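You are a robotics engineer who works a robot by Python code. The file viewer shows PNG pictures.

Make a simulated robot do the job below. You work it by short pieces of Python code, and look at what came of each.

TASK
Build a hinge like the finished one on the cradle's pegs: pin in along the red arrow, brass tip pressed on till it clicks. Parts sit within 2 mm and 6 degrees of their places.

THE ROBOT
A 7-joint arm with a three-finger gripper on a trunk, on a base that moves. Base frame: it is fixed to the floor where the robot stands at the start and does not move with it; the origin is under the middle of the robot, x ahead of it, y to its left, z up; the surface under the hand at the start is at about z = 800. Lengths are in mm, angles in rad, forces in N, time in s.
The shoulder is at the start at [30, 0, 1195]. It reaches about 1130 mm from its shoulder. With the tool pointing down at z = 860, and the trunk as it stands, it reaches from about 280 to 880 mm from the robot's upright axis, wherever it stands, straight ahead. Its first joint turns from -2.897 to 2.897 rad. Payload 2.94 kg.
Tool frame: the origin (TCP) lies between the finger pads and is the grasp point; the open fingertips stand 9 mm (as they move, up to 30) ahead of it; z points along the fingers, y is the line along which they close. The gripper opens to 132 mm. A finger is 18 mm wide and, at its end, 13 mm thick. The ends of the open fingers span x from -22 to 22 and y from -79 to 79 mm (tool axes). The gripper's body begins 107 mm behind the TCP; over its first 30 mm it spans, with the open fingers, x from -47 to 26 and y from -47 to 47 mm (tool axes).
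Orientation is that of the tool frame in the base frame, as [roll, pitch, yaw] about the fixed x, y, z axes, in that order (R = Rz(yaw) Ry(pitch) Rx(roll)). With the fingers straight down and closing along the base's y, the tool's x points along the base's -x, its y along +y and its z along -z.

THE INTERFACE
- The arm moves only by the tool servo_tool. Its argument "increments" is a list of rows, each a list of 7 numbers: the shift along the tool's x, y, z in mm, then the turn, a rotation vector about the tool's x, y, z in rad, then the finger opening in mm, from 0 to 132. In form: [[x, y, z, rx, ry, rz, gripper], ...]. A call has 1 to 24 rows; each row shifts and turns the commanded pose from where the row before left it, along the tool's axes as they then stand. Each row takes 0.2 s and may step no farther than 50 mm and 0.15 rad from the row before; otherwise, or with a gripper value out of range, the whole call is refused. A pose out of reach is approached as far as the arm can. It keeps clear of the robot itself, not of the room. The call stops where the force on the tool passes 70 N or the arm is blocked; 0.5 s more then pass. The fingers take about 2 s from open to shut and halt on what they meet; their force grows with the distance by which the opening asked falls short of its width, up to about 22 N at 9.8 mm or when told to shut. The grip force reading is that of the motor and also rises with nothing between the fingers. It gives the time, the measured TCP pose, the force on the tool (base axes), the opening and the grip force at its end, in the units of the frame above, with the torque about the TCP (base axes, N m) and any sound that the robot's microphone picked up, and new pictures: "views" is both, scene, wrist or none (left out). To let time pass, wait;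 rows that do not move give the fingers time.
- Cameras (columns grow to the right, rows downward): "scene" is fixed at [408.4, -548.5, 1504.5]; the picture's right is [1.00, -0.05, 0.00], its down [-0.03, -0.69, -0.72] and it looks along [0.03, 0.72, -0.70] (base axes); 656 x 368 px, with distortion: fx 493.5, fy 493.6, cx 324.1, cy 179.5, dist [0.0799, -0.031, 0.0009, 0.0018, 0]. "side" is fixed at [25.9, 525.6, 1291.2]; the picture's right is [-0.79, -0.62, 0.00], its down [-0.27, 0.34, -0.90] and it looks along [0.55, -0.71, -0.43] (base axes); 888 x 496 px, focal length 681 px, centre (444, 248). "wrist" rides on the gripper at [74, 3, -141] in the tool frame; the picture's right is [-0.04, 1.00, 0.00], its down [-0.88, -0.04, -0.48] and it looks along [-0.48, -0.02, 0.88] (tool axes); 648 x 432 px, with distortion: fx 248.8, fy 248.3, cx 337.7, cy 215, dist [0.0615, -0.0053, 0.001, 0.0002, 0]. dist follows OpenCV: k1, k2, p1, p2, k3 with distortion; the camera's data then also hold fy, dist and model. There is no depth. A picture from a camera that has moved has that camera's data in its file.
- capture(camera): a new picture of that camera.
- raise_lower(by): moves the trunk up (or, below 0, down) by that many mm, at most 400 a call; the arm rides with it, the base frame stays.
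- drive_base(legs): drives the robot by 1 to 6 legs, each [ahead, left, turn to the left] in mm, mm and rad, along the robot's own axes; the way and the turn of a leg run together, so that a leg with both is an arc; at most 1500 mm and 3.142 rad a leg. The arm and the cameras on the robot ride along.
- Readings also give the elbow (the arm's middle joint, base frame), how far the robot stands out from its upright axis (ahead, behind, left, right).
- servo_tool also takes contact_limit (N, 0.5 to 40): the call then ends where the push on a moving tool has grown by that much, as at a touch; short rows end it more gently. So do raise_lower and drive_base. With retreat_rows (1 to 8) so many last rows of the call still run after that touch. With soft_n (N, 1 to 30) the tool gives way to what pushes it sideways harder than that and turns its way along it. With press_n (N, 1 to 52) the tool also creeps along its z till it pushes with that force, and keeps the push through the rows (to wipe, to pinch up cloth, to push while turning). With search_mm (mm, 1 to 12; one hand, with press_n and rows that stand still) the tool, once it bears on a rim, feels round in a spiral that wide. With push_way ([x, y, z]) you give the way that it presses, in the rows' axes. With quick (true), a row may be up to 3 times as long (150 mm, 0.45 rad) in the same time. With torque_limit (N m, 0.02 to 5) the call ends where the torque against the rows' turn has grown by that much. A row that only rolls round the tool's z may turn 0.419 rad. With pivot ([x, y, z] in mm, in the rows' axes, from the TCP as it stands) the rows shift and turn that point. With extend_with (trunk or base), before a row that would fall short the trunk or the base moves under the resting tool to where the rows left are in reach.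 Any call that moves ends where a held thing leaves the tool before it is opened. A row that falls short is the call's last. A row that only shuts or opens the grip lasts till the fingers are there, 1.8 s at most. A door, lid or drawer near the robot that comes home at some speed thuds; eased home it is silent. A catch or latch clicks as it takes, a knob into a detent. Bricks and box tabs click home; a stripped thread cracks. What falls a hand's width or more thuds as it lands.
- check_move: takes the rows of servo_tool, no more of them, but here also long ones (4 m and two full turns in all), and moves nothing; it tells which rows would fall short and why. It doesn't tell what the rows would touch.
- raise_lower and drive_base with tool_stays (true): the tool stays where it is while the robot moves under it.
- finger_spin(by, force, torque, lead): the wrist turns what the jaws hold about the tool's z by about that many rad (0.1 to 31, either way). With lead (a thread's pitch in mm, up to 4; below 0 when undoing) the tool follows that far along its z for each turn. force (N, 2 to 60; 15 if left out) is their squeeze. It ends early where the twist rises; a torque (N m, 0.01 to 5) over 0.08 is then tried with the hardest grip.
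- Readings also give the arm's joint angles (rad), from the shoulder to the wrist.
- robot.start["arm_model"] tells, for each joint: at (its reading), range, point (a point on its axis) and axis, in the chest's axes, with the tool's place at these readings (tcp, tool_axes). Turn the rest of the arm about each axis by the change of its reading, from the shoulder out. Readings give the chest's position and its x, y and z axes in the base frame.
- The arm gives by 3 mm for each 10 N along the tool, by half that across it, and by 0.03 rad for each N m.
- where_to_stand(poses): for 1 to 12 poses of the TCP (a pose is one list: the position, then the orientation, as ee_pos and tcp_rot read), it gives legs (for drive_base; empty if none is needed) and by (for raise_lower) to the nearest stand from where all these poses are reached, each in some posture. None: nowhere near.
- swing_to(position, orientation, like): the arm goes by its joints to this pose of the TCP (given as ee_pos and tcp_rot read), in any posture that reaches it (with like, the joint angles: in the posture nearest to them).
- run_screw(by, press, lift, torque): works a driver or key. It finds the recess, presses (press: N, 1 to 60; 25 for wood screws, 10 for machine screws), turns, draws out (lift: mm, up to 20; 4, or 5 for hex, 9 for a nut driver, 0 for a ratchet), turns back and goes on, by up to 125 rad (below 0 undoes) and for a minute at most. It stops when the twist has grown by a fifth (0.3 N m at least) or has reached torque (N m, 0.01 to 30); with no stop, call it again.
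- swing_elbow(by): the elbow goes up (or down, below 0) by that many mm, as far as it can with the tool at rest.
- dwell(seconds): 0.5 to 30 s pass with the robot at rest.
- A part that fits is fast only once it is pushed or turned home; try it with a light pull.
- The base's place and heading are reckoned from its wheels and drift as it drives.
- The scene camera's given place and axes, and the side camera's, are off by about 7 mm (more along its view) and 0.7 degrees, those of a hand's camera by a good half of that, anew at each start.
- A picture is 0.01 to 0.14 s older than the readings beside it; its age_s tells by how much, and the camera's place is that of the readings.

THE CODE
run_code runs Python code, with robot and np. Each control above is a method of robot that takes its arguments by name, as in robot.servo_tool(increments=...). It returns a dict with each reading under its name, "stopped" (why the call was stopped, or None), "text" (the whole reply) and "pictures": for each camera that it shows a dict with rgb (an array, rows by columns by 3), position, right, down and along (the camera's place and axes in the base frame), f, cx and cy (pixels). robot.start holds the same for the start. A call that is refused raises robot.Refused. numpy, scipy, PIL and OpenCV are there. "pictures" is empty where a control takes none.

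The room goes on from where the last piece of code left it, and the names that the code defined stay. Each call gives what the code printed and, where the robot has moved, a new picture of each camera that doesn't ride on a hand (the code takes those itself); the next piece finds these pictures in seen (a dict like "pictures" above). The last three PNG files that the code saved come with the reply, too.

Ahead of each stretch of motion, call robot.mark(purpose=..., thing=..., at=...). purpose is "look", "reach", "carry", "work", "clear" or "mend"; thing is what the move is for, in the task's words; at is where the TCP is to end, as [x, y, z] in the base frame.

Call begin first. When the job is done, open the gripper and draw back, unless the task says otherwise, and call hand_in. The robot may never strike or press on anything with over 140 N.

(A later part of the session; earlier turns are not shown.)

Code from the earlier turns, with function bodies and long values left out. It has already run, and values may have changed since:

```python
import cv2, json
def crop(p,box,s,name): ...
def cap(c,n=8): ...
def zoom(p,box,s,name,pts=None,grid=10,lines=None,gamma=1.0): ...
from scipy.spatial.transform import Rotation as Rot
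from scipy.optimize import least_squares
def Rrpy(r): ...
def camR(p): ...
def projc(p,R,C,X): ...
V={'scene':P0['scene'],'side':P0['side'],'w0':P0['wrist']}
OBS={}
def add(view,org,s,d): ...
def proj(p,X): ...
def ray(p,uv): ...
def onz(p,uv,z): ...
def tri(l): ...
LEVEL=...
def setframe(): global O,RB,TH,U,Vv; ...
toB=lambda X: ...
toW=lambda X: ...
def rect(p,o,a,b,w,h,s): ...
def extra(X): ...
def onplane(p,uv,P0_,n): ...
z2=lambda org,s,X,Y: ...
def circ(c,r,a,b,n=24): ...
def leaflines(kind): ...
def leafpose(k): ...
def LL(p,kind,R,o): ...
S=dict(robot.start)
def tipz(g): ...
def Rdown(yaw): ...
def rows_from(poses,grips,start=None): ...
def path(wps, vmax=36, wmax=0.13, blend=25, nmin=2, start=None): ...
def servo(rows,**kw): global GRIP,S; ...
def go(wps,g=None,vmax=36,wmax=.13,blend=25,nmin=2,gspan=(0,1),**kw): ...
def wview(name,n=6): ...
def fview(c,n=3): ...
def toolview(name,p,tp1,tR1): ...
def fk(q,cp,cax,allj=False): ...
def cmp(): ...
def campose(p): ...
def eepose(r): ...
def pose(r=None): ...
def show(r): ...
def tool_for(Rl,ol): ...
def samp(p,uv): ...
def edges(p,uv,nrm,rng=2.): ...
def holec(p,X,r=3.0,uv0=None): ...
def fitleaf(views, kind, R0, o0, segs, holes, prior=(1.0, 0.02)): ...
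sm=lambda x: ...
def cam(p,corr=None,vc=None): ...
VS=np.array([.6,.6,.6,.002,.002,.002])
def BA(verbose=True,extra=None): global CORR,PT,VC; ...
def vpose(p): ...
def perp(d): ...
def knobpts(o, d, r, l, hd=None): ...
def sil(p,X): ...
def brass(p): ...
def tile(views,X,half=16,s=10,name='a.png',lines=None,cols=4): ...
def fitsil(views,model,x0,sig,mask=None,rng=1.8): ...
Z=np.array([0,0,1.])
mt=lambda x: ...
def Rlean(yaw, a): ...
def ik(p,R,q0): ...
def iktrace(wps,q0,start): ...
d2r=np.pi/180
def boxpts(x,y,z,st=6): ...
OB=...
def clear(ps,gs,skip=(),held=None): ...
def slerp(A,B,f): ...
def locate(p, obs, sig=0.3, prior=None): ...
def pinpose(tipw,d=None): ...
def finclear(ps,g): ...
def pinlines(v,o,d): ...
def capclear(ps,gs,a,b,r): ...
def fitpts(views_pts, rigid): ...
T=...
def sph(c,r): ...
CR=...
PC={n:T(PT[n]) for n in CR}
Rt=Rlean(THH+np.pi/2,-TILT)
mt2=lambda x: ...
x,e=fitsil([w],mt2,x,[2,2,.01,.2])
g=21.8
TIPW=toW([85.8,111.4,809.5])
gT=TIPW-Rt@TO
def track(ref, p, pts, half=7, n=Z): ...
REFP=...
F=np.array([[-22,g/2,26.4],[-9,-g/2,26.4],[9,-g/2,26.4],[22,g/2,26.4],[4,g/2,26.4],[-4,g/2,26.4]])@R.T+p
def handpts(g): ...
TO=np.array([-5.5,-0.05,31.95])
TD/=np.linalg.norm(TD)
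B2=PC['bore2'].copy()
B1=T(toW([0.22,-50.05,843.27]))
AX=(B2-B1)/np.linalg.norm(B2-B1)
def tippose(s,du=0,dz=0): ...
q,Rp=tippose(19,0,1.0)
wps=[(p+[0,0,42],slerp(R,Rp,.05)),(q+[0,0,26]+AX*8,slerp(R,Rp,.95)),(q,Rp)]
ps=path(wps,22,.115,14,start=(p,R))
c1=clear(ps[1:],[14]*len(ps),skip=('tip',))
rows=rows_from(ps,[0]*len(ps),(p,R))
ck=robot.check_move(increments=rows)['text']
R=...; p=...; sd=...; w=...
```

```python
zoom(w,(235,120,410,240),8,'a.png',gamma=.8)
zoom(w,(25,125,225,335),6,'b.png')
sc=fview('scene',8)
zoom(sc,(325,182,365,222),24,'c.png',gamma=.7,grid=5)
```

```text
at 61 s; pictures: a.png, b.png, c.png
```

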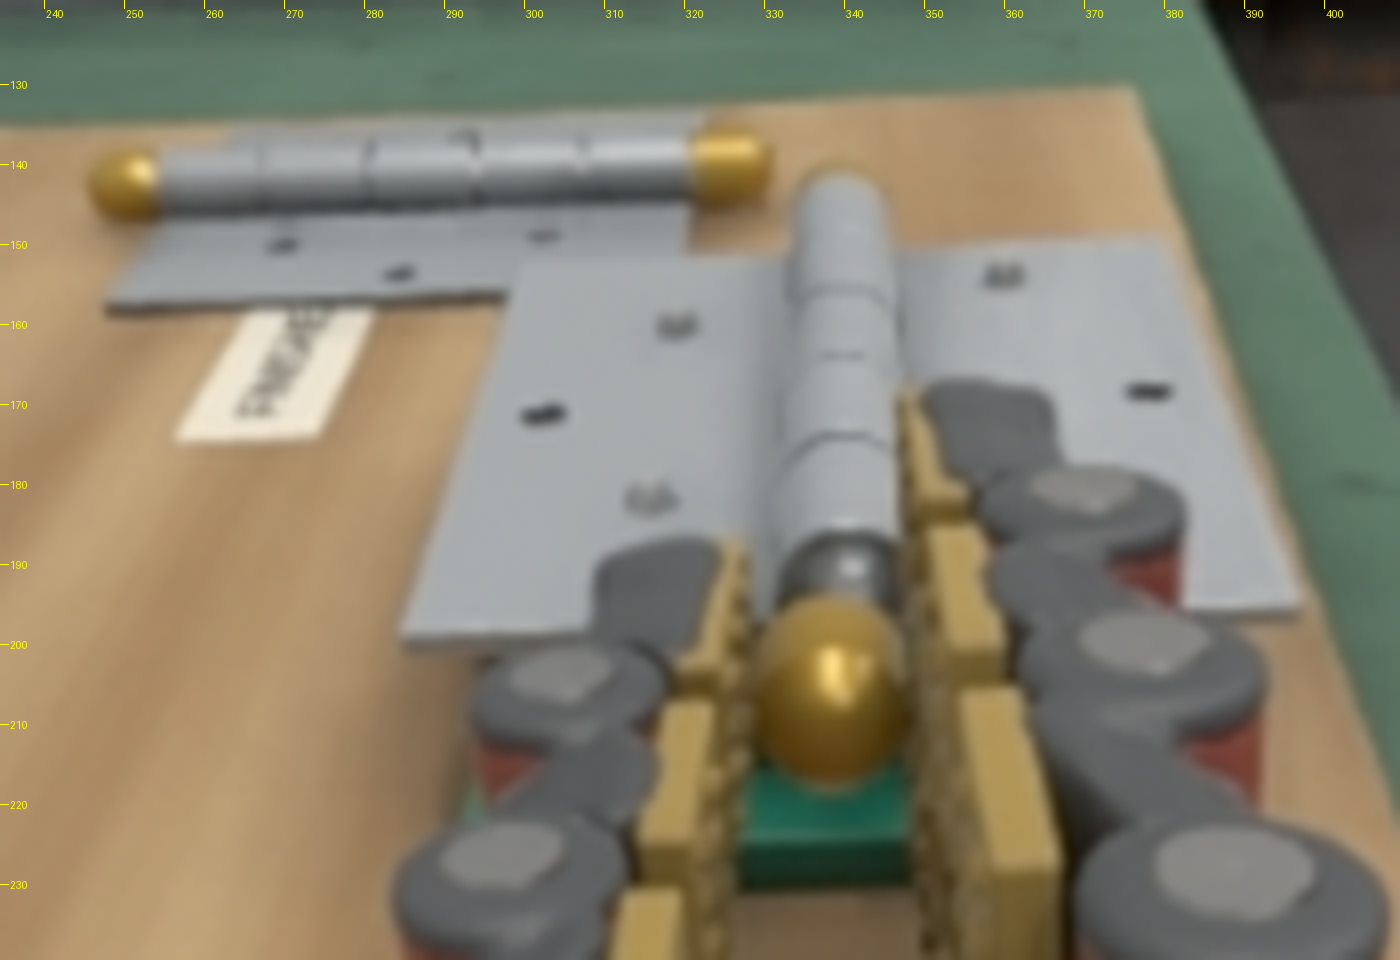

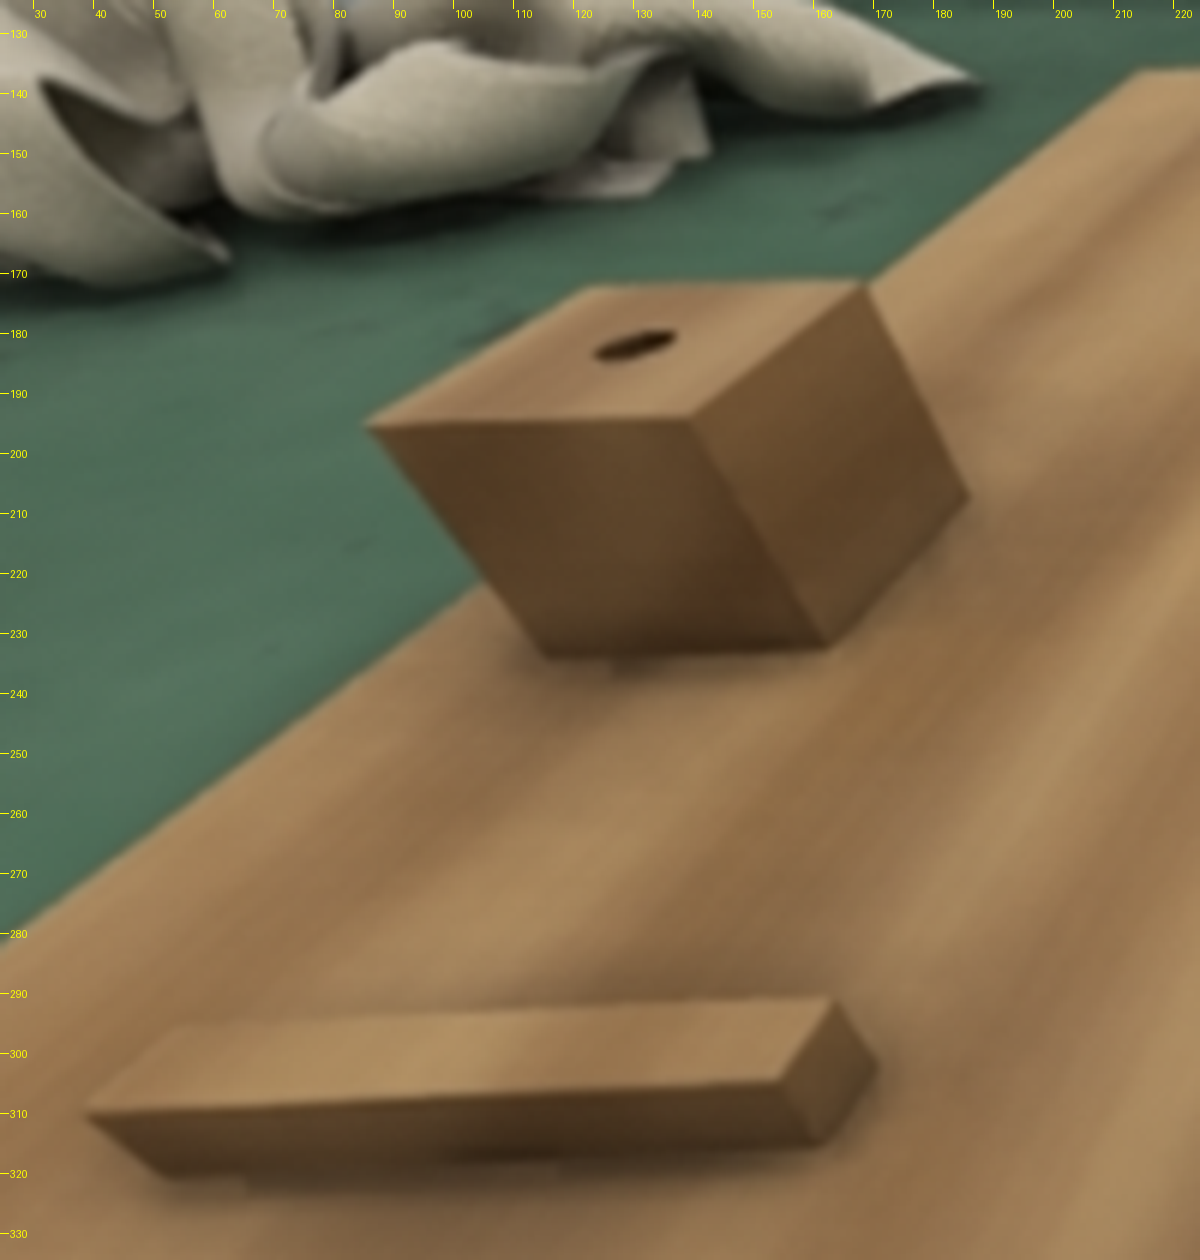

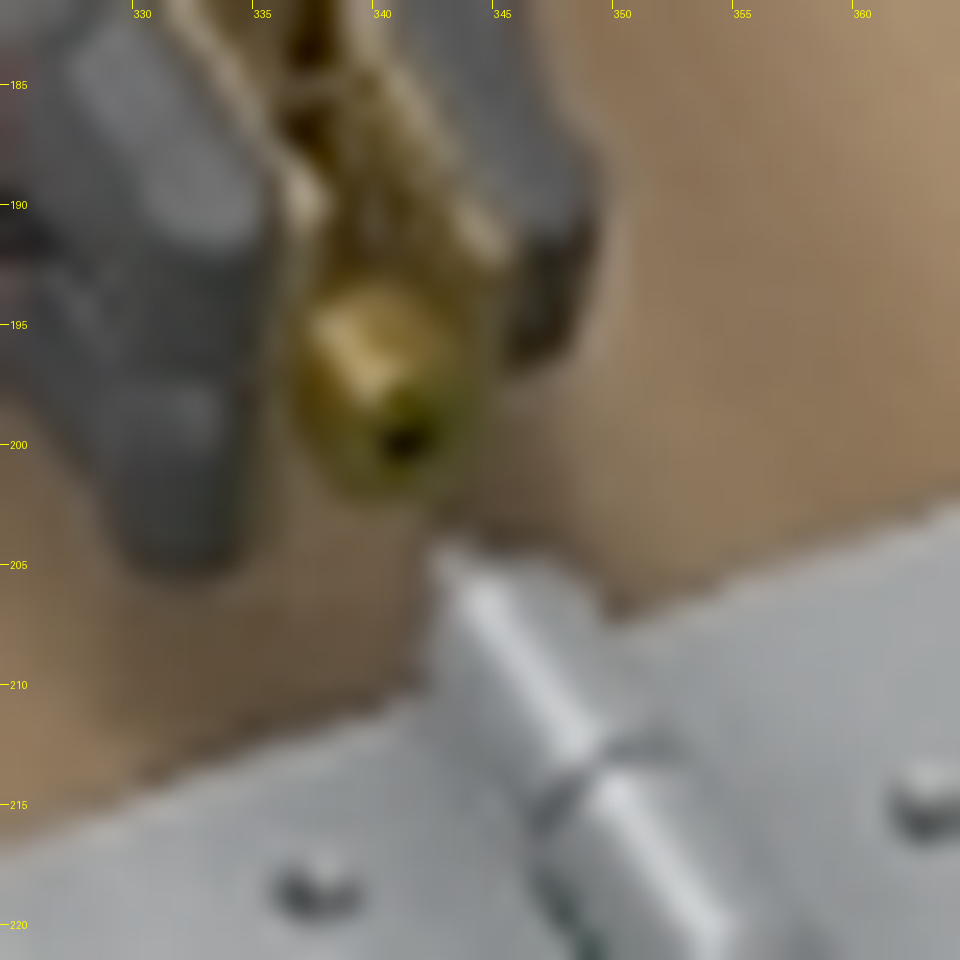

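```python
add('w20',(235,120),8,dict(NAh=(1148,392),NBh=(543,414),NA2=(1300,603),NB2=(400,636),NA1=(1163,236),b1=(1135,87),Fh1=(543,236),Fh2=(399,274),Fh3=(282,245),Fc2=(104,304)))
add('w20',(25,125),6,dict(b4=(1136,71),k1=(866,280),k2=(690,416),k3=(360,425),k4=(590,287),phole=(635,346),r1=(836,998),r2=(779,1079),r3=(82,1114)))
add('side',(130,240),6,dict(r2=(893,895),r1=(917,866),r3=(587,833)))
add('w1',(280,0),5.5,dict(r1=(1240,934),r2=(1303,932)))
add('side',(345,295),10,dict(NAh=(928,379),NBh=(357,287),NB2=(141,496),NA2=(886,621)))
add('side',(345,255),8,dict(NA1=(882,467)))
add('scene',(315,190),10,dict(NAh=(249,466),NBh=(627,324),NA2=(76,283),NB2=(534,118),NB1=(821,514),NA1=(335,706)))
add('w16',(310,90),5,dict(NAh=(807,144),NBh=(697.5,700),NA1=(359,93),NA2=(1330,11),NB2=(1060,740)))
add('w17',(0,0),2.2,dict(b3=(479,644),b2=(1057,628),k1=(373,127),k2=(449,325),k4=(163,129),k3=(281,329),NB2=(889,277),NA2=(1285,251)))
OBS[('w17','phole')]=holec(V['w17'],PT['phole'],4.5)[0]
for X,uv in track(V['w17'],V['w19'],[onz(V['w17'],OBS[('w17',n)],z) for n,z in [('b3',809.4),('b2',809.4),('k2',849.5),('k3',849.5),('k4',849.5),('phole',849.5),('NB2',838.8),('NA2',838.8)]]):
    n=min(['b3','b2','k2','k3','k4','phole','NB2','NA2'],key=lambda n:np.linalg.norm(proj(V['w17'],X)[0]-OBS[('w17',n)])); OBS[('w19',n)]=uv
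# finger caps now (world points)
add('w20',(235,120),8,dict(c1=(1083,487),c2=(1145,641),c3=(1234,872),c4=(560,674),c5=(502,858)))
add('side',(345,295),10,dict(c1=(511,517),c2=(435,627),c3=(353,745),c4=(176,574),c5=(81,680)))
LEVEL+= [['NAh','NBh','NA1','NA2','NB1','NB2'],['r1','r2','r3']]
VS=np.array([.8,.8,.8,.0025,.0025,.0025])
old=dict(PT)
BA(True,extra)
for n in ['b1','b2','b3','r1','HAh','HBh','HA2','bore2','NAh','NBh','NA1','NA2','NB1','NB2']: print(n,toB(PT[n]))
def kabsch(A,B):
    a,b=A.mean(0),B.mean(0); H=(A-a)[:,:2].T@(B-b)[:,:2]; th=np.arctan2(H[0,1]-H[1,0],H[0,0]+H[1,1]); Rz=Rot.from_euler('z',th).as_matrix(); return lambda X:(X-a)@Rz.T+b
ks=['Ah','Bh','A1','A2','B1','B2']; T=kabsch(np.array([PT['H'+k] for k in ks]),np.array([PT['N'+k] for k in ks])); PC={n:T(PT[n]) for n in CR}
print('bore2',toB(PC['bore2']),'mid',toB((PT['NA2']+PT['NB2'])/2),toB((PT['NA1']+PT['NB1'])/2))
print('spigot end',toB(tri([(V['side'],z2((345,255),8,387,770)),(V['w17'],z2((0,0),2.2,1073.5,303)),(V['w16'],z2((310,90),5,1273,436))])))
# tip in hand from the grasp picture
w19=V['w19']; p9,R9=vpose(w19); zb=np.mean([PT[n][2] for n in ['b1','b2','b3','b4']])
x,e=fitsil([V['w17'],V['side'],V['w11'],V['w9'],V['w1']],mt2,[85.5,111.4,zb,6.9],[2,2,2,.2]); print(zb,x)
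print('TO',(toW(x[:3])-p9)@R9,R9.T@(-Z))
p,R=vpose(w); print('rim',toB(p+R@TO),(R@TD)@RB*100)
print('scene hole',toB(onplane(sc,z2((325,182),24,402,438),p+R@TO,AX)))
```

```text
scene [-0.77  6.49  0.04] [-0.81 -0.07  0.23]
side [ 4.18 -1.06 -0.87] [-0.2   0.16 -0.5 ]
wrist [ 0.11 -2.64  6.4 ] [ 0.21 -0.16  0.03]
scene rms 0.27 [] 
side rms 0.28 [] 
side1 rms 0.54 [] 
w0 rms 0.25 [] (array([ 0.62,  0.11, -0.63]), array([ 1.16, -0.07, -1.04]))
w1 rms 0.27 [] (array([0.05, 0.1 , 0.07]), array([ 0.13,  1.2 , -0.28]))
w11 rms 0.21 [] (array([-0.68,  0.73, -0.98]), array([ 2.22, -0.3 ,  1.78]))
w16 rms 0.28 [] (array([ 0.97,  0.33, -0.25]), array([-0.77,  0.51, -1.51]))
w17 rms 0.18 [] (array([-0.7 , -0.16,  0.31]), array([-0.04, -1.31, -0.77]))
w19 rms 0.29 [] (array([-0.03,  0.03,  0.37]), array([ 0.7 , -1.91, -0.67]))
w2 rms 0.08 [] (array([ 0.24,  0.09, -0.16]), array([ 0.19, -0.43,  0.2 ]))
w20 rms 0.28 [] (array([ 0.13, -0.36,  0.82]), array([1.62, 1.26, 0.71]))
w4 rms 0.47 [('Fc2', np.float64(0.9))] (array([0.53, 0.33, 0.74]), array([ 0.02, -1.32, -0.48]))
w7 rms 0.08 [] (array([-0.81, -0.37, -0.22]), array([-0.5 ,  1.21, -0.27]))
w9 rms 0.23 [] (array([-0.39, -0.46,  0.02]), array([-1.83,  0.75, -0.59]))
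b1 [ -59.53 -203.44  807.92]
b2 [-57.76 234.04 807.7 ]
b3 [220.27 233.25 807.95]
r1 [108.88 129.89 819.99]
HAh [-36.48   0.09 837.44]
HBh [ 37.1   -0.19 837.46]
HA2 [-45.36  49.77 837.34]
bore2 [  0.76  49.49 841.83]
NAh [-36.27   5.5  837.41]
NBh [ 37.71   5.42 837.36]
NA1 [-44.92 -44.78 837.31]
NA2 [-45.46  55.35 837.46]
Traceback (most recent call last):
  File "code49", line 21, in <module>
    for n in ['b1','b2','b3','r1','HAh','HBh','HA2','bore2','NAh','NBh','NA1','NA2','NB1','NB2']: print(n,toB(PT[n]))
                                                                                                              ~~^^^
KeyError: 'NB1'
at 61 s; pictures: none, as the robot has not moved
```

```python
ks=['Ah','Bh','A1','A2','B2']; 
def kabsch(A,B):
    a,b=A.mean(0),B.mean(0); H=(A-a)[:,:2].T@(B-b)[:,:2]; th=np.arctan2(H[0,1]-H[1,0],H[0,0]+H[1,1]); Rz=Rot.from_euler('z',th).as_matrix(); print('turn',np.degrees(th)); return lambda X:(X-a)@Rz.T+b
T=kabsch(np.array([PT['H'+k] for k in ks]),np.array([PT['N'+k] for k in ks])); PC={n:T(PT[n]) for n in CR}
print('bore2',toB(PC['bore2']),'mid',toB((PT['NA2']+PT['NB2'])/2),toB((PT['NAh']+PT['NBh'])/2),toB(PT['NB2']))
print('spigot end',toB(tri([(V['side'],z2((345,255),8,387,770)),(V['w17'],z2((0,0),2.2,1073.5,303)),(V['w16'],z2((310,90),5,1273,436))])))
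w19=V['w19']; p9,R9=vpose(w19); zb=np.mean([PT[n][2] for n in ['b1','b2','b3','b4']])
x,e=fitsil([V['w17'],V['side'],V['w11'],V['w9'],V['w1']],mt2,[85.5,111.4,zb,6.9],[2,2,2,.2]); print(zb,x)
TO2=(toW(x[:3])-p9)@R9; print('TO',TO2,R9.T@(-Z)*100,TD*100)
p,R=vpose(w)
TD=R9.T@(-Z); TD[1]=0; TD/=np.linalg.norm(TD)
mh=lambda y:knobpts(p+R@y[:3],-R@TD,y[3],9,6.6)
y,e=fitsil([w],mh,[TO2[0],0,TO2[2],6.8],[1,1,.05,.2]); print('in hand',y)
TO=y[:3]
print('rim',toB(p+R@TO),(R@TD)@RB*100)
print('scene hole',toB(onplane(sc,z2((325,182),24,402,438),p+R@TO,AX)),'tri',toB(tri([(sc,z2((325,182),24,402,438)),(w,proj(w,p+R@TO)[0])])))
B2=PC['bore2']
zoom(w,(315,175,365,225),18,'a.png',lines=[sil(w,mh(y)),proj(w,circ(B2,7,U,Z)),proj(w,circ(B2,4,U,Z))],grid=5)
zoom(sc,(325,182,365,222),24,'c.png',gamma=.7,grid=5,lines=[sil(sc,mh(y)),proj(sc,circ(p+R@TO,7,U,Z)),proj(sc,circ(p+R@TO,2.7,U,Z)),proj(sc,circ(B2,7,U,Z)),proj(sc,circ(B2+7.5*AX,2.4,U,Z)),proj(sc,circ(B2-20*AX,7,U,Z))])
tile([V['w16'],V['w17'],V['w19']],B2+4*AX,half=22,s=10,name='b.png',lines=lambda v:[proj(v,circ(B2,7,U,Z)),proj(v,circ(B2+7.5*AX-.3*Z,2.4,U,Z))])
```

```text
turn 0.3280993861242731
bore2 [  0.91  55.13 841.77] mid [  0.56  55.45 837.31] [  0.72   5.46 837.39] [ 46.59  55.54 837.15]
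spigot end [  0.65  63.51 841.42]
807.8718118873564 [ 85.43 111.27 808.12   6.62]
TO [-5.39 -0.44 32.9 ] [12.98 -0.39 99.15] [13.02  0.   99.15]
in hand [-5.83  0.13 32.9   6.92]
rim [  1.66  73.9  844.23] [   1.   -100.     -0.05]
scene hole [  1.07  73.89 844.89] tri [  1.48  74.3  844.41]
at 61 s; pictures: a.png, c.png, b.png
```

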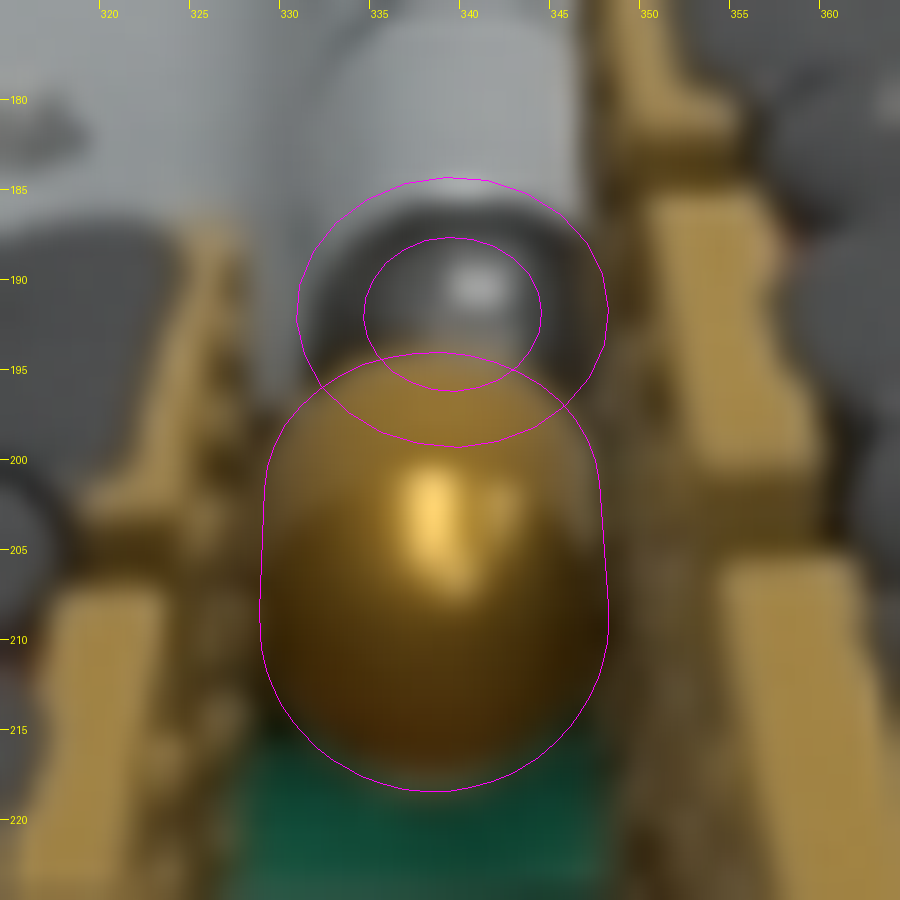

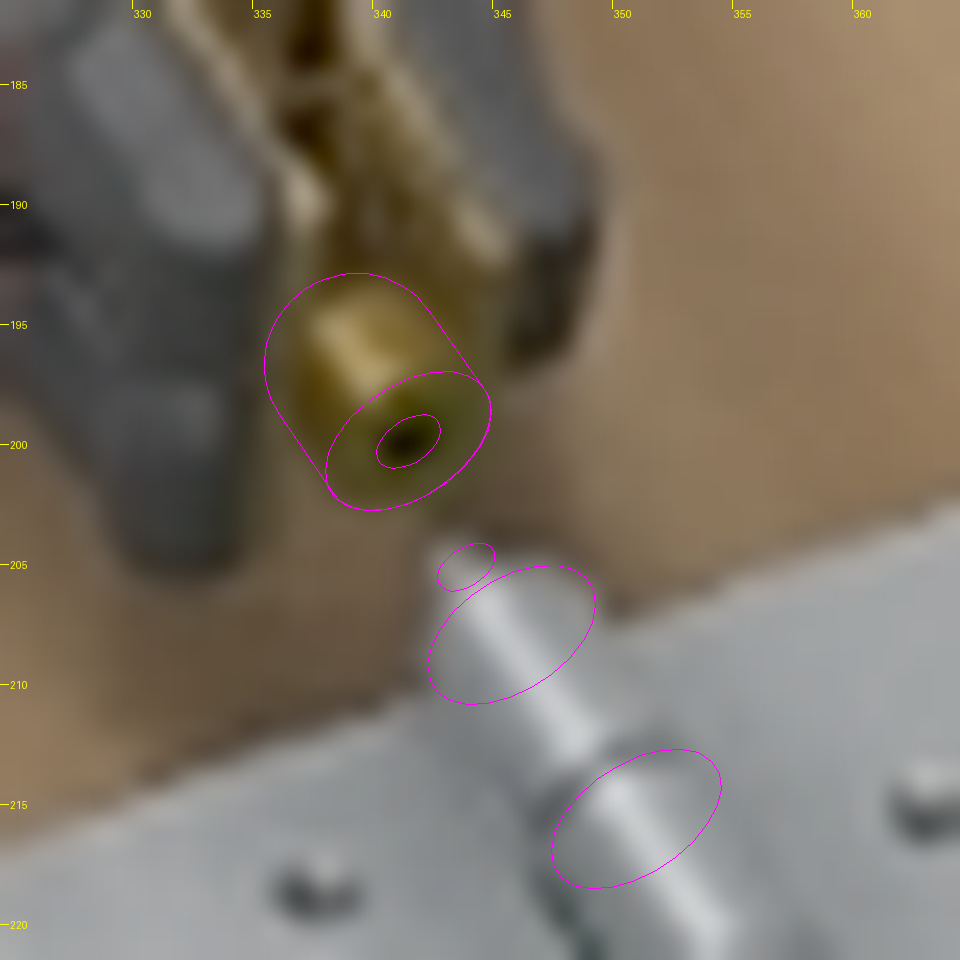

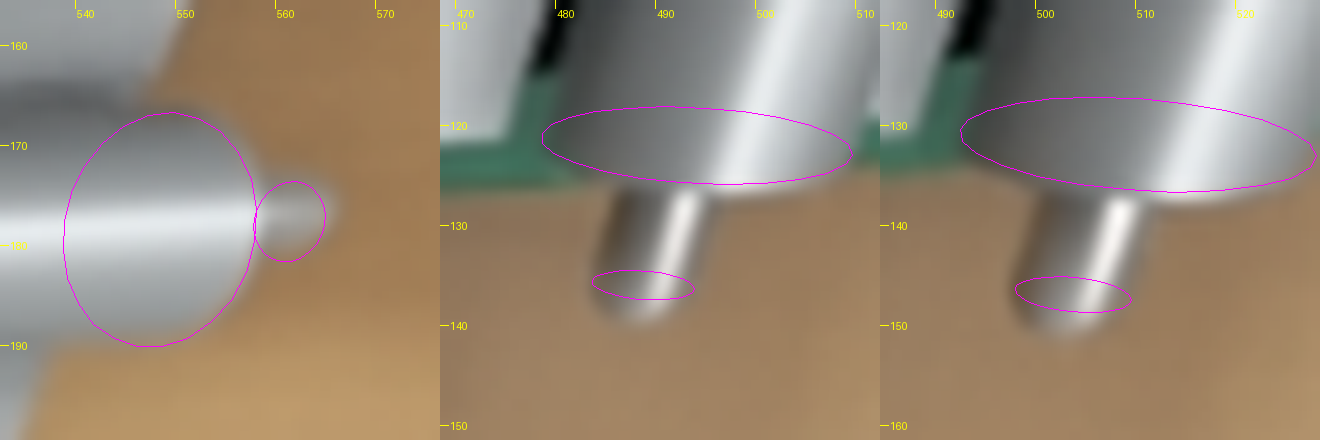

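```python
B2=toW([0.67,55.7,841.15]); TO=TO+[.15,0,0]
p,R=vpose(w); q,Rp=tippose(10.2)
ps=[(tippose(15,.3,1.0)[0],Rp),tippose(12),tippose(10.2)]
robot.mark(purpose='carry',thing='brass tip',at=q.tolist())
servo(rows_from(ps,[0]*3,(p,R)))
w=wview('w21'); sd=fview('side'); sc=fview('scene',6)
def backp(v,n):
    C,d=ray(V[v],OBS[(v,n)]); return C+d*((PT[n]-C)@d)
REF2=[backp('w20',n) for n in ['NAh','NBh','NA2','NB2','NA1','b1','b4','Fh2','Fh3','Fc2','phole','k4','k3','k2','k1','r1','r2','r3']]
def meas(ref):
    w['vc']=ref['vc'].copy(); locate(w,track(V['w20'],w,REF2,half=4),sig=.2,prior=VS*1.5); locate(w,track(V['w20'],w,REF2,half=4),sig=.15,prior=VS*1.5)
    p,R=vpose(w); print('rim',toB(p+R@TO),(R@TD)@RB*100)
    m=knobpts(p+R@TO,-R@TD,6.92,9,6.6)
    zoom(w,(305,135,375,230),10,'a.png',lines=[sil(w,m),proj(w,circ(B2,6.9,U,Z))],grid=5)
    zoom(sc,(325,185,390,265),12,'c.png',gamma=.7,grid=5,lines=[sil(sc,m),sil(sc,sph(B2-107.6*AX,7))])
    return p,R
p,R=meas(V['w20'])
```

```text
t 62.3 stop None posB [  0.25  96.83 850.96] F_B [-0.32  0.02 -0.1 ] T_B [-0.01 -0.06  0.04] gap 14.0 grip 21.9 q [-0.773, 0.73, 0.955, 1.349, -1.175, 1.48, -0.098] {}
locate [ 0.73  1.08 -0.35] [2.97 0.39 1.  ] res [0.24 0.14 0.13 0.14 0.42 0.1  0.09 0.15 0.42 0.12 0.61 0.12 0.26 0.23 0.61 0.11 0.34]
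locate [ 0.76  1.07 -0.38] [2.87 0.44 0.92] res [0.22 0.14 0.13 0.14 0.43 0.11 0.09 0.14 0.43 0.12 0.55 0.11 0.25 0.22 0.61 0.12 0.31 0.05]
rim [  0.9   66.28 840.29] [  -0.05 -100.     -0.04]
at 62 s; pictures: scene, side, a.png, c.png
```

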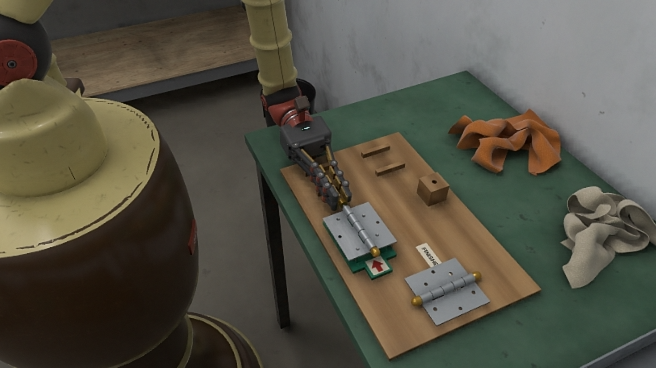

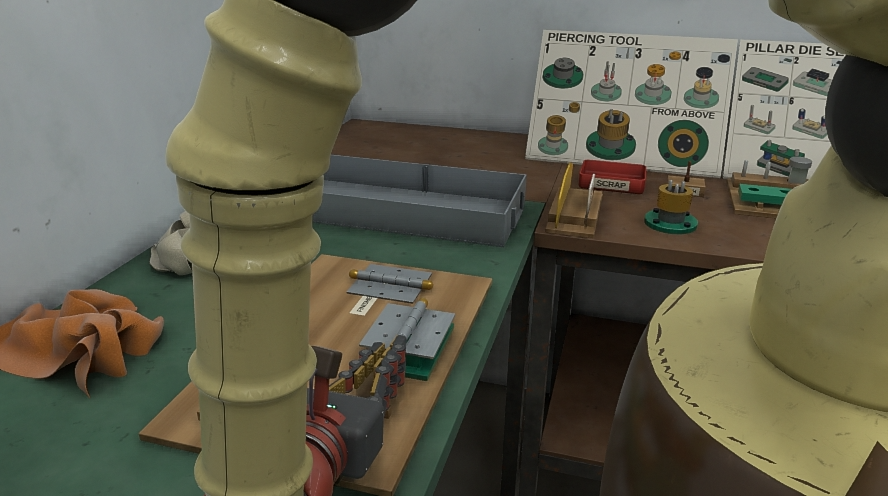

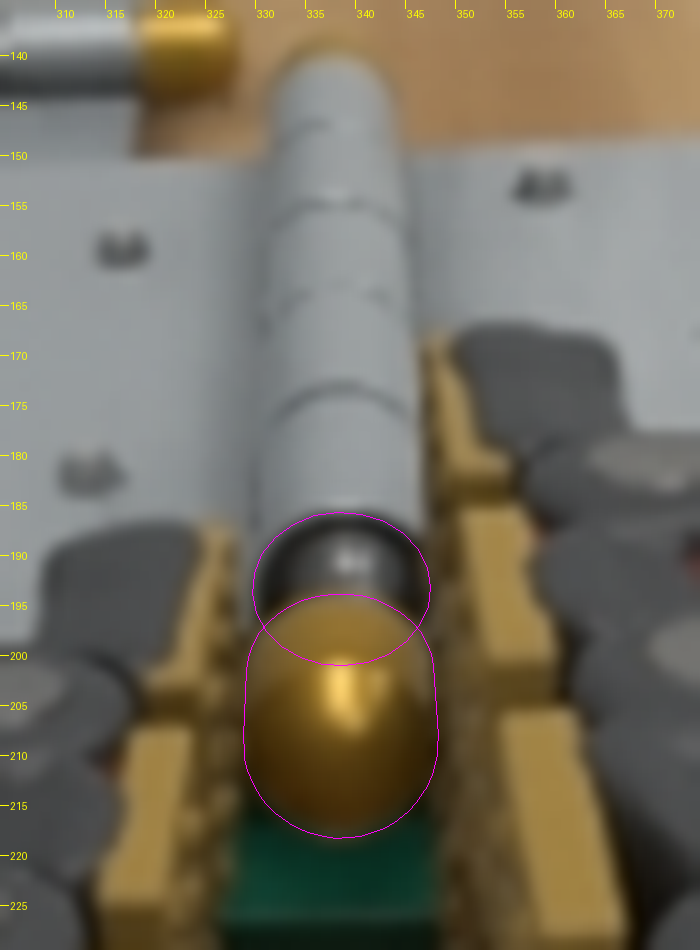

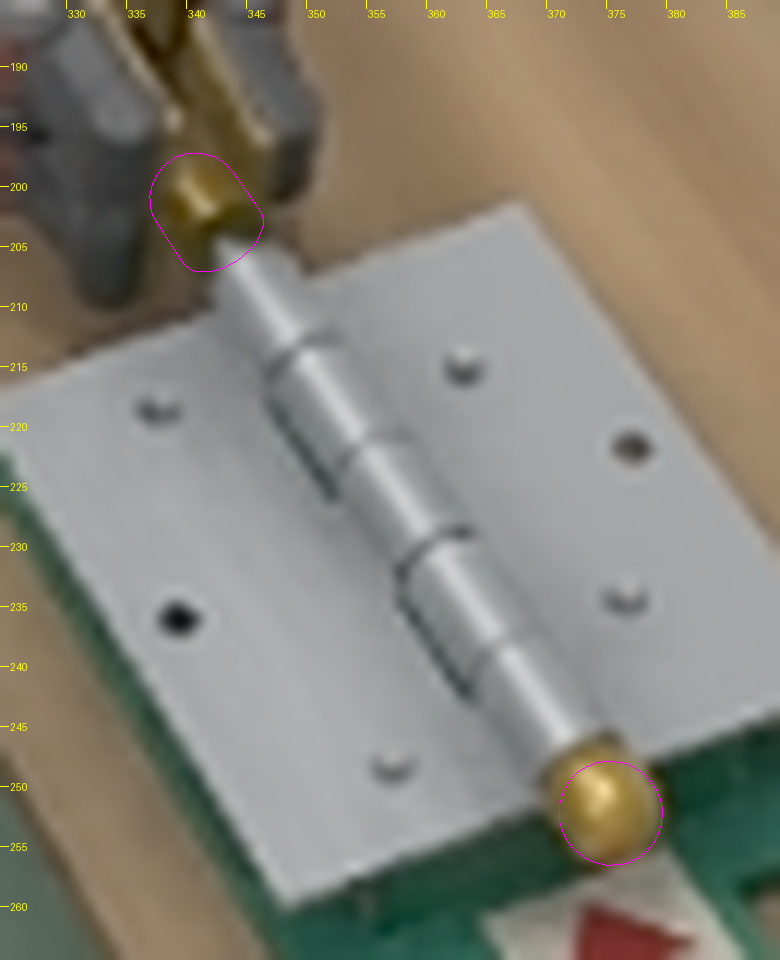

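```python
SC0=sc; SD0=sd
def shiftof(a,b,X,half=5):
    c=proj(a,X)[0]; g=np.stack(np.meshgrid(np.arange(-half,half+1),np.arange(-half,half+1)),-1).reshape(-1,2)+c
    nz=lambda I:((I-I.mean(0))/(I-I.mean(0)).std()).ravel(); T0=nz(samp(a,g)); e=proj(a,X+AX)[0]-c
    off=c.astype(int)-25; sub={'f32':b['f32'][off[1]:off[1]+50,off[0]:off[0]+50]}
    ss=np.arange(-14,6,.1); er=[np.mean((nz(samp(sub,g+e*s-off))-T0)**2) for s in ss]; return round(float(ss[np.argmin(er)]),1),round(float(min(er)),2)
def moved():
    print('head',shiftof(SC0,sc,B2-112*AX-3*Z,3),shiftof(SD0,sd,B2-113*AX+3*Z,3),'leaf',shiftof(SC0,sc,PT['NAh'],3),shiftof(SD0,sd,PT['NAh'],3),'cradle',shiftof(SC0,sc,PC['ar1'],3))
ps=[(p+.8*Z-.2*U-AX*s,R) for s in [.5,1.5,2.5,3.5,4.5,5.7]]
robot.mark(purpose='work',thing='brass tip',at=(p-AX*10.5).tolist())
servo(rows_from(ps,[0]*len(ps),(p,R)),contact_limit=4)
w=wview('w22'); sd=fview('side'); sc=fview('scene',6); p,R=meas(V['w21']); moved()
```

```text
t 63.9 stop None posB [  2.19  90.41 852.32] F_B [-0.06 -0.41 -0.1 ] T_B [-0.02 -0.01  0.02] gap 14.0 grip 22.0 q [-0.759, 0.723, 0.958, 1.358, -1.187, 1.477, -0.094] {}
locate [-1.26  0.89 -0.35] [ 4.14  0.67 -1.51] res [0.24 0.01 0.17 0.11 0.31 0.11 0.09 0.16 0.21 0.1  0.04 0.18 0.3  0.11 0.46 0.47]
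locate [-1.26  0.85 -0.32] [ 4.3   0.66 -1.46] res [0.23 0.02 0.2  0.1  0.32 0.09 0.08 0.16 0.21 0.11 0.05 0.21 0.34 0.13 0.49 0.16 0.44]
rim [  0.5   59.78 841.49] [  -0.01 -100.     -0.14]
head (-0.4, 0.14) (-0.4, 0.05) leaf (-0.0, 0.0) (-0.0, 0.0) cradle (-0.0, 0.0)
at 64 s; pictures: scene, side, a.png, c.png
```

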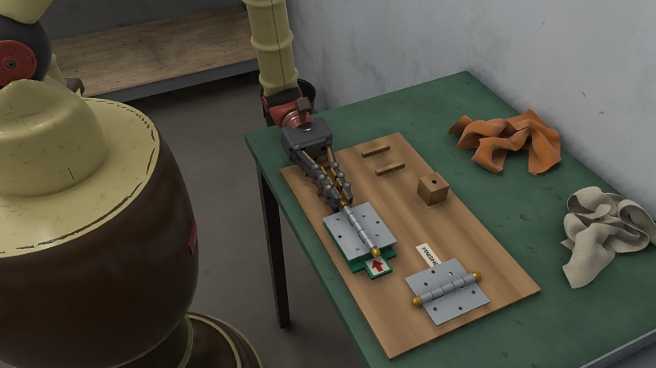

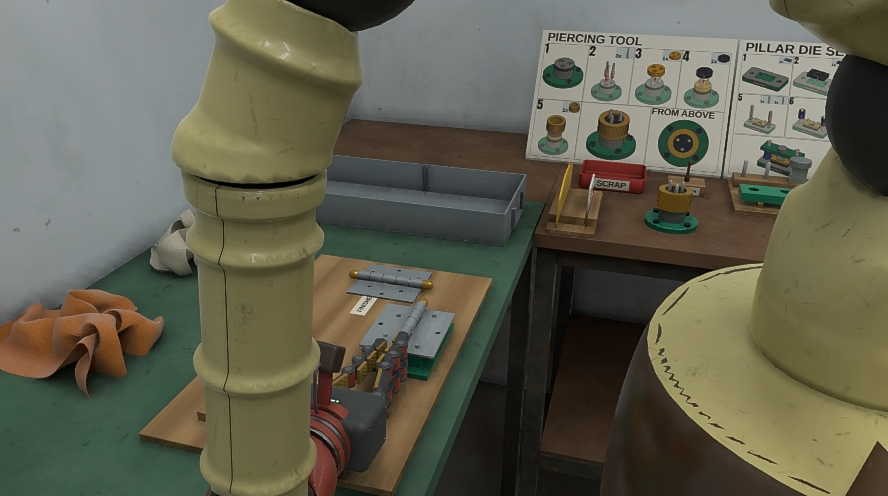

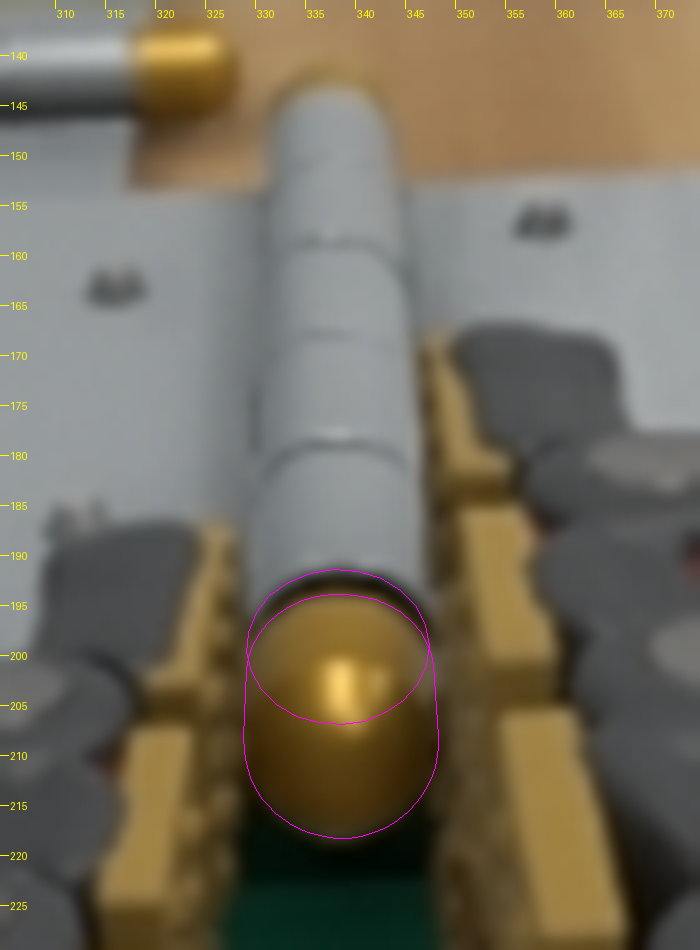

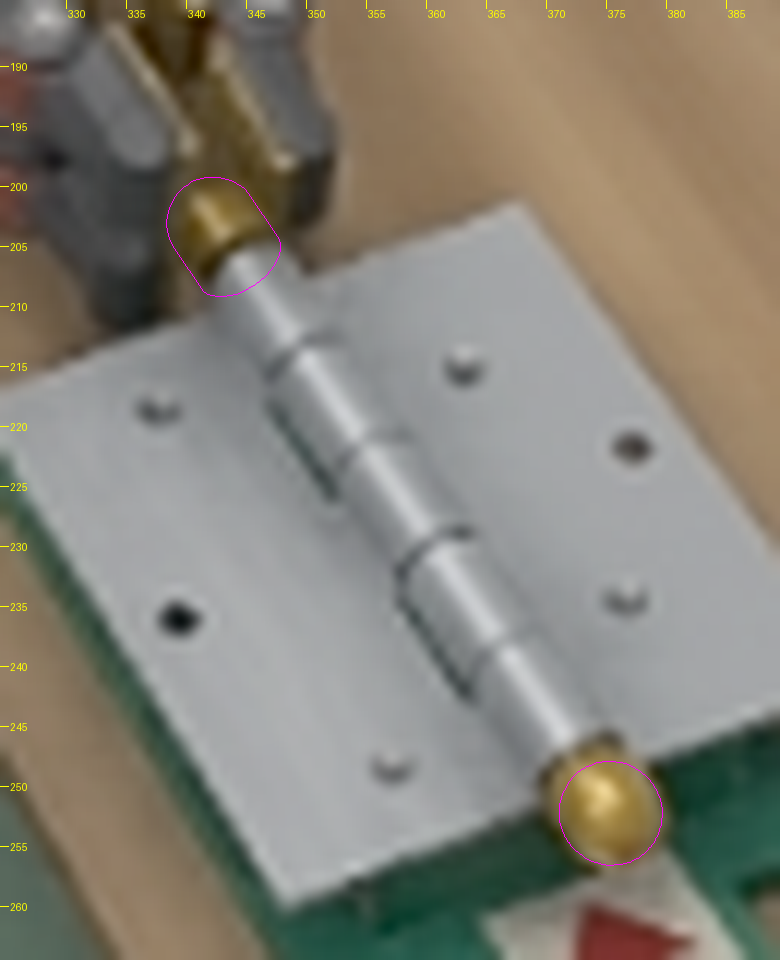

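```python
ps=[(p-.1*Z+.1*U-AX*s,R) for s in [1,2,3,3.8,4.5,5.1,5.7]]
servo(rows_from(ps,[0]*len(ps),(p,R)),contact_limit=4); print(S['text'])
w=wview('w23'); sd=fview('side'); sc=fview('scene',6); p,R=meas(V['w22']); moved()
```

```text
t 65.5 stop None posB [  1.26  86.38 850.96] F_B [ 0.38  0.93 -0.1 ] T_B [ 0.03 -0.    0.  ] gap 14.0 grip 22.2 q [-0.749, 0.721, 0.962, 1.361, -1.197, 1.475, -0.093] {}
time: 65.5
ee_pos: [462.1, 61.2, 852.2]
tcp_rot: [3.114, -1.44, -1.158]
wrist_force: [0.0, 1.0, -0.1]
ft_torque: [0.03, 0.01, 0.0]
finger_gap: 14.0
grip_force: 22.2
joint angles: [-0.749, 0.721, 0.962, 1.361, -1.197, 1.475, -0.093]
elbow: [297.6, 250.0, 1295.7]
joints allow a turn about the tool's z of: [3.316, -2.967]
trunk travel left (down, up): [-259.0, 281.0]
robot x, y, heading: [-1.1, 0.7, 0.002]
stands out: [490.0, 270.0, 365.0, 270.0]
chest position: [3.9, 4.5, 1193.4]
chest axes: [[1.0, 0.0, -0.0039], [0.0, 1.0, -0.0037], [0.0039, 0.0037, 1.0]]
locate [-0.63  0.37  0.5 ] [ 2.49 -0.41 -0.23] res [0.24 0.06 0.74 0.22 0.28 0.22 0.14 0.05 0.24 0.08 0.22 0.33 0.42 0.17 0.58 0.18 0.6 ]
locate [-0.61  0.37  0.5 ] [ 2.5  -0.35 -0.3 ] res [0.24 0.06 0.75 0.22 0.28 0.22 0.14 0.05 0.24 0.08 0.22 0.31 0.43 0.13 0.58 0.15 0.58]
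rim [  0.46  55.11 841.21] [  -0.08 -100.     -0.08]
head (-2.0, 0.33) (-2.6, 0.35) leaf (-0.6, 0.01) (-0.3, 0.06) cradle (-0.0, 0.0)
at 66 s; pictures: scene, side, a.png, c.png
```

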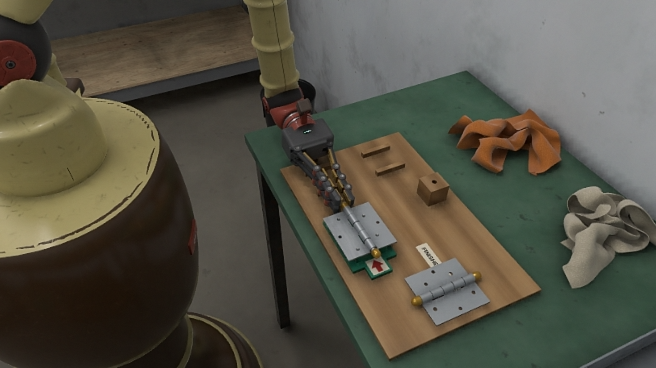

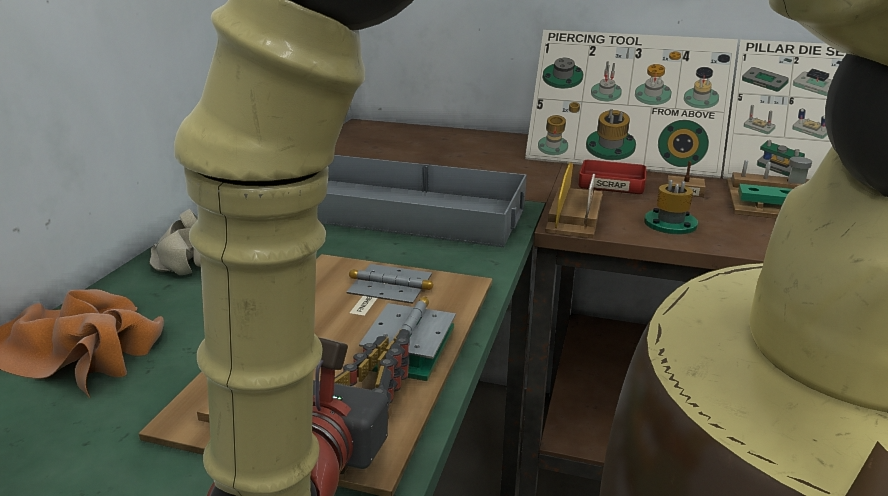

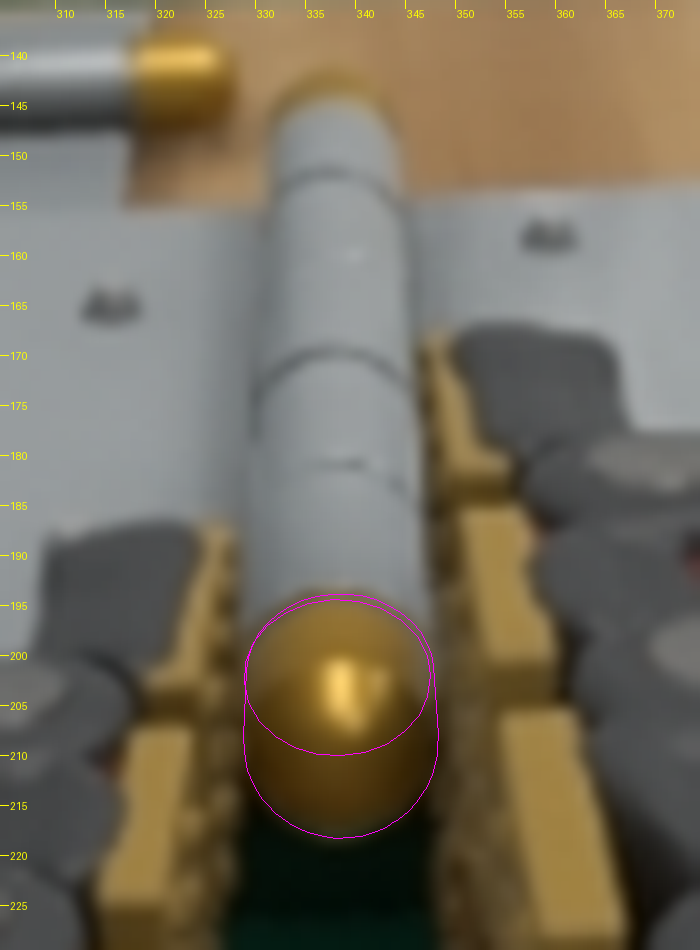

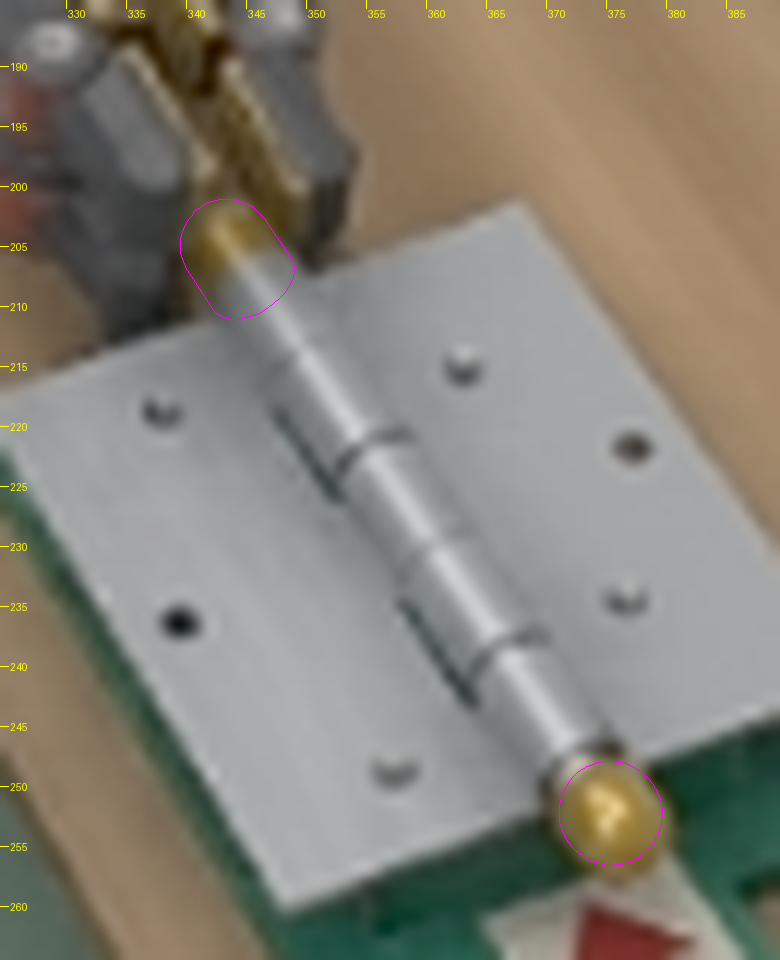

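```python
for k in OB: OB[k]=np.array(OB[k],float)-np.array([0,0,1.4])[:,None]
OB['tip']=np.array(((-6.4,7.7),(55,71),(834,848.3))); OB['head']=np.array(((-6.1,8),(-62,-45),(834,848.3))); OB.pop('pin')
Rs=Rot.from_rotvec(-6*d2r*U).as_matrix()@Rdown(np.arctan2(-AX[0],AX[1])); print(Rs.T@RB)
print([(PT[n]-vpose(V['w0'])[0])@vpose(V['w0'])[1] for n in ['T1','T2','T3','T4','G1','G2','G3','G4','H1']])
HC=B2-AX*110.4; qs=HC-Rs@[0,-58.3,2.5]; qh=qs-Rs[:,2]*27
p,R=vpose(w); p1=p+AX*13+[0,0,6]
wps=[(p+AX*18+[0,0,40],slerp(R,Rs,.12)),(qh+[0,0,30],slerp(R,Rs,.95)),(qh,Rs)]
ps=[(p+AX*5+[0,0,.6],R),(p1,R)]+path(wps,26,.14,14,start=(p1,R)); n=len(ps); gs=23+(132-23)*np.clip((np.arange(n)-4)/(n-10),0,1); print(n)
c1=clear(ps,gs); rows=[[0,0,0,0,0,0,23]]+rows_from(ps,gs,(p,R)); ck=robot.check_move(increments=rows[:24])['text']; print(ck,len(rows))
if c1>3 and 'every row' in ck:
    robot.mark(purpose='clear',thing='brass tip',at=p1.tolist())
    servo(rows[:1])
    robot.mark(purpose='reach',thing='brass tip and pin head',at=qs.tolist())
    servo(rows[1:])
    w=wview('w24'); sd=fview('side'); sc=fview('scene',6); print(toB(qh))
    zoom(w,(205,110,475,260),5.3,'a.png')
    zoom(sd,(345,255,475,385),8,'b.png')
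    zoom(sc,(315,175,410,285),9,'c.png')
```

```text
[[-1.   -0.    0.  ]
 [-0.    0.99 -0.1 ]
 [-0.   -0.1  -0.99]]
[array([  8.72, -66.23,   7.73]), array([ -8.74, -66.13,   7.73]), array([  9.18, -66.97, -17.46]), array([ -8.97, -67.32, -17.08]), array([21.77, 66.16,  7.88]), array([ 3.84, 66.11,  7.87]), array([ 22.88,  65.97, -18.48]), array([  4.81,  65.99, -18.65]), array([-4.04, 66.16,  7.78])]
19
{'board': 12.2, 'table': 20.0, 'cradle': 9.8, 'top': 11.2, 'leaves': 8.3, 'barrel': 8.3, 'head': 14.7, 'tip': 0.9, 'restB1': 12.1, 'restB2': 15.1}
every row is in reach 20
at 66 s; pictures: scene, side
```

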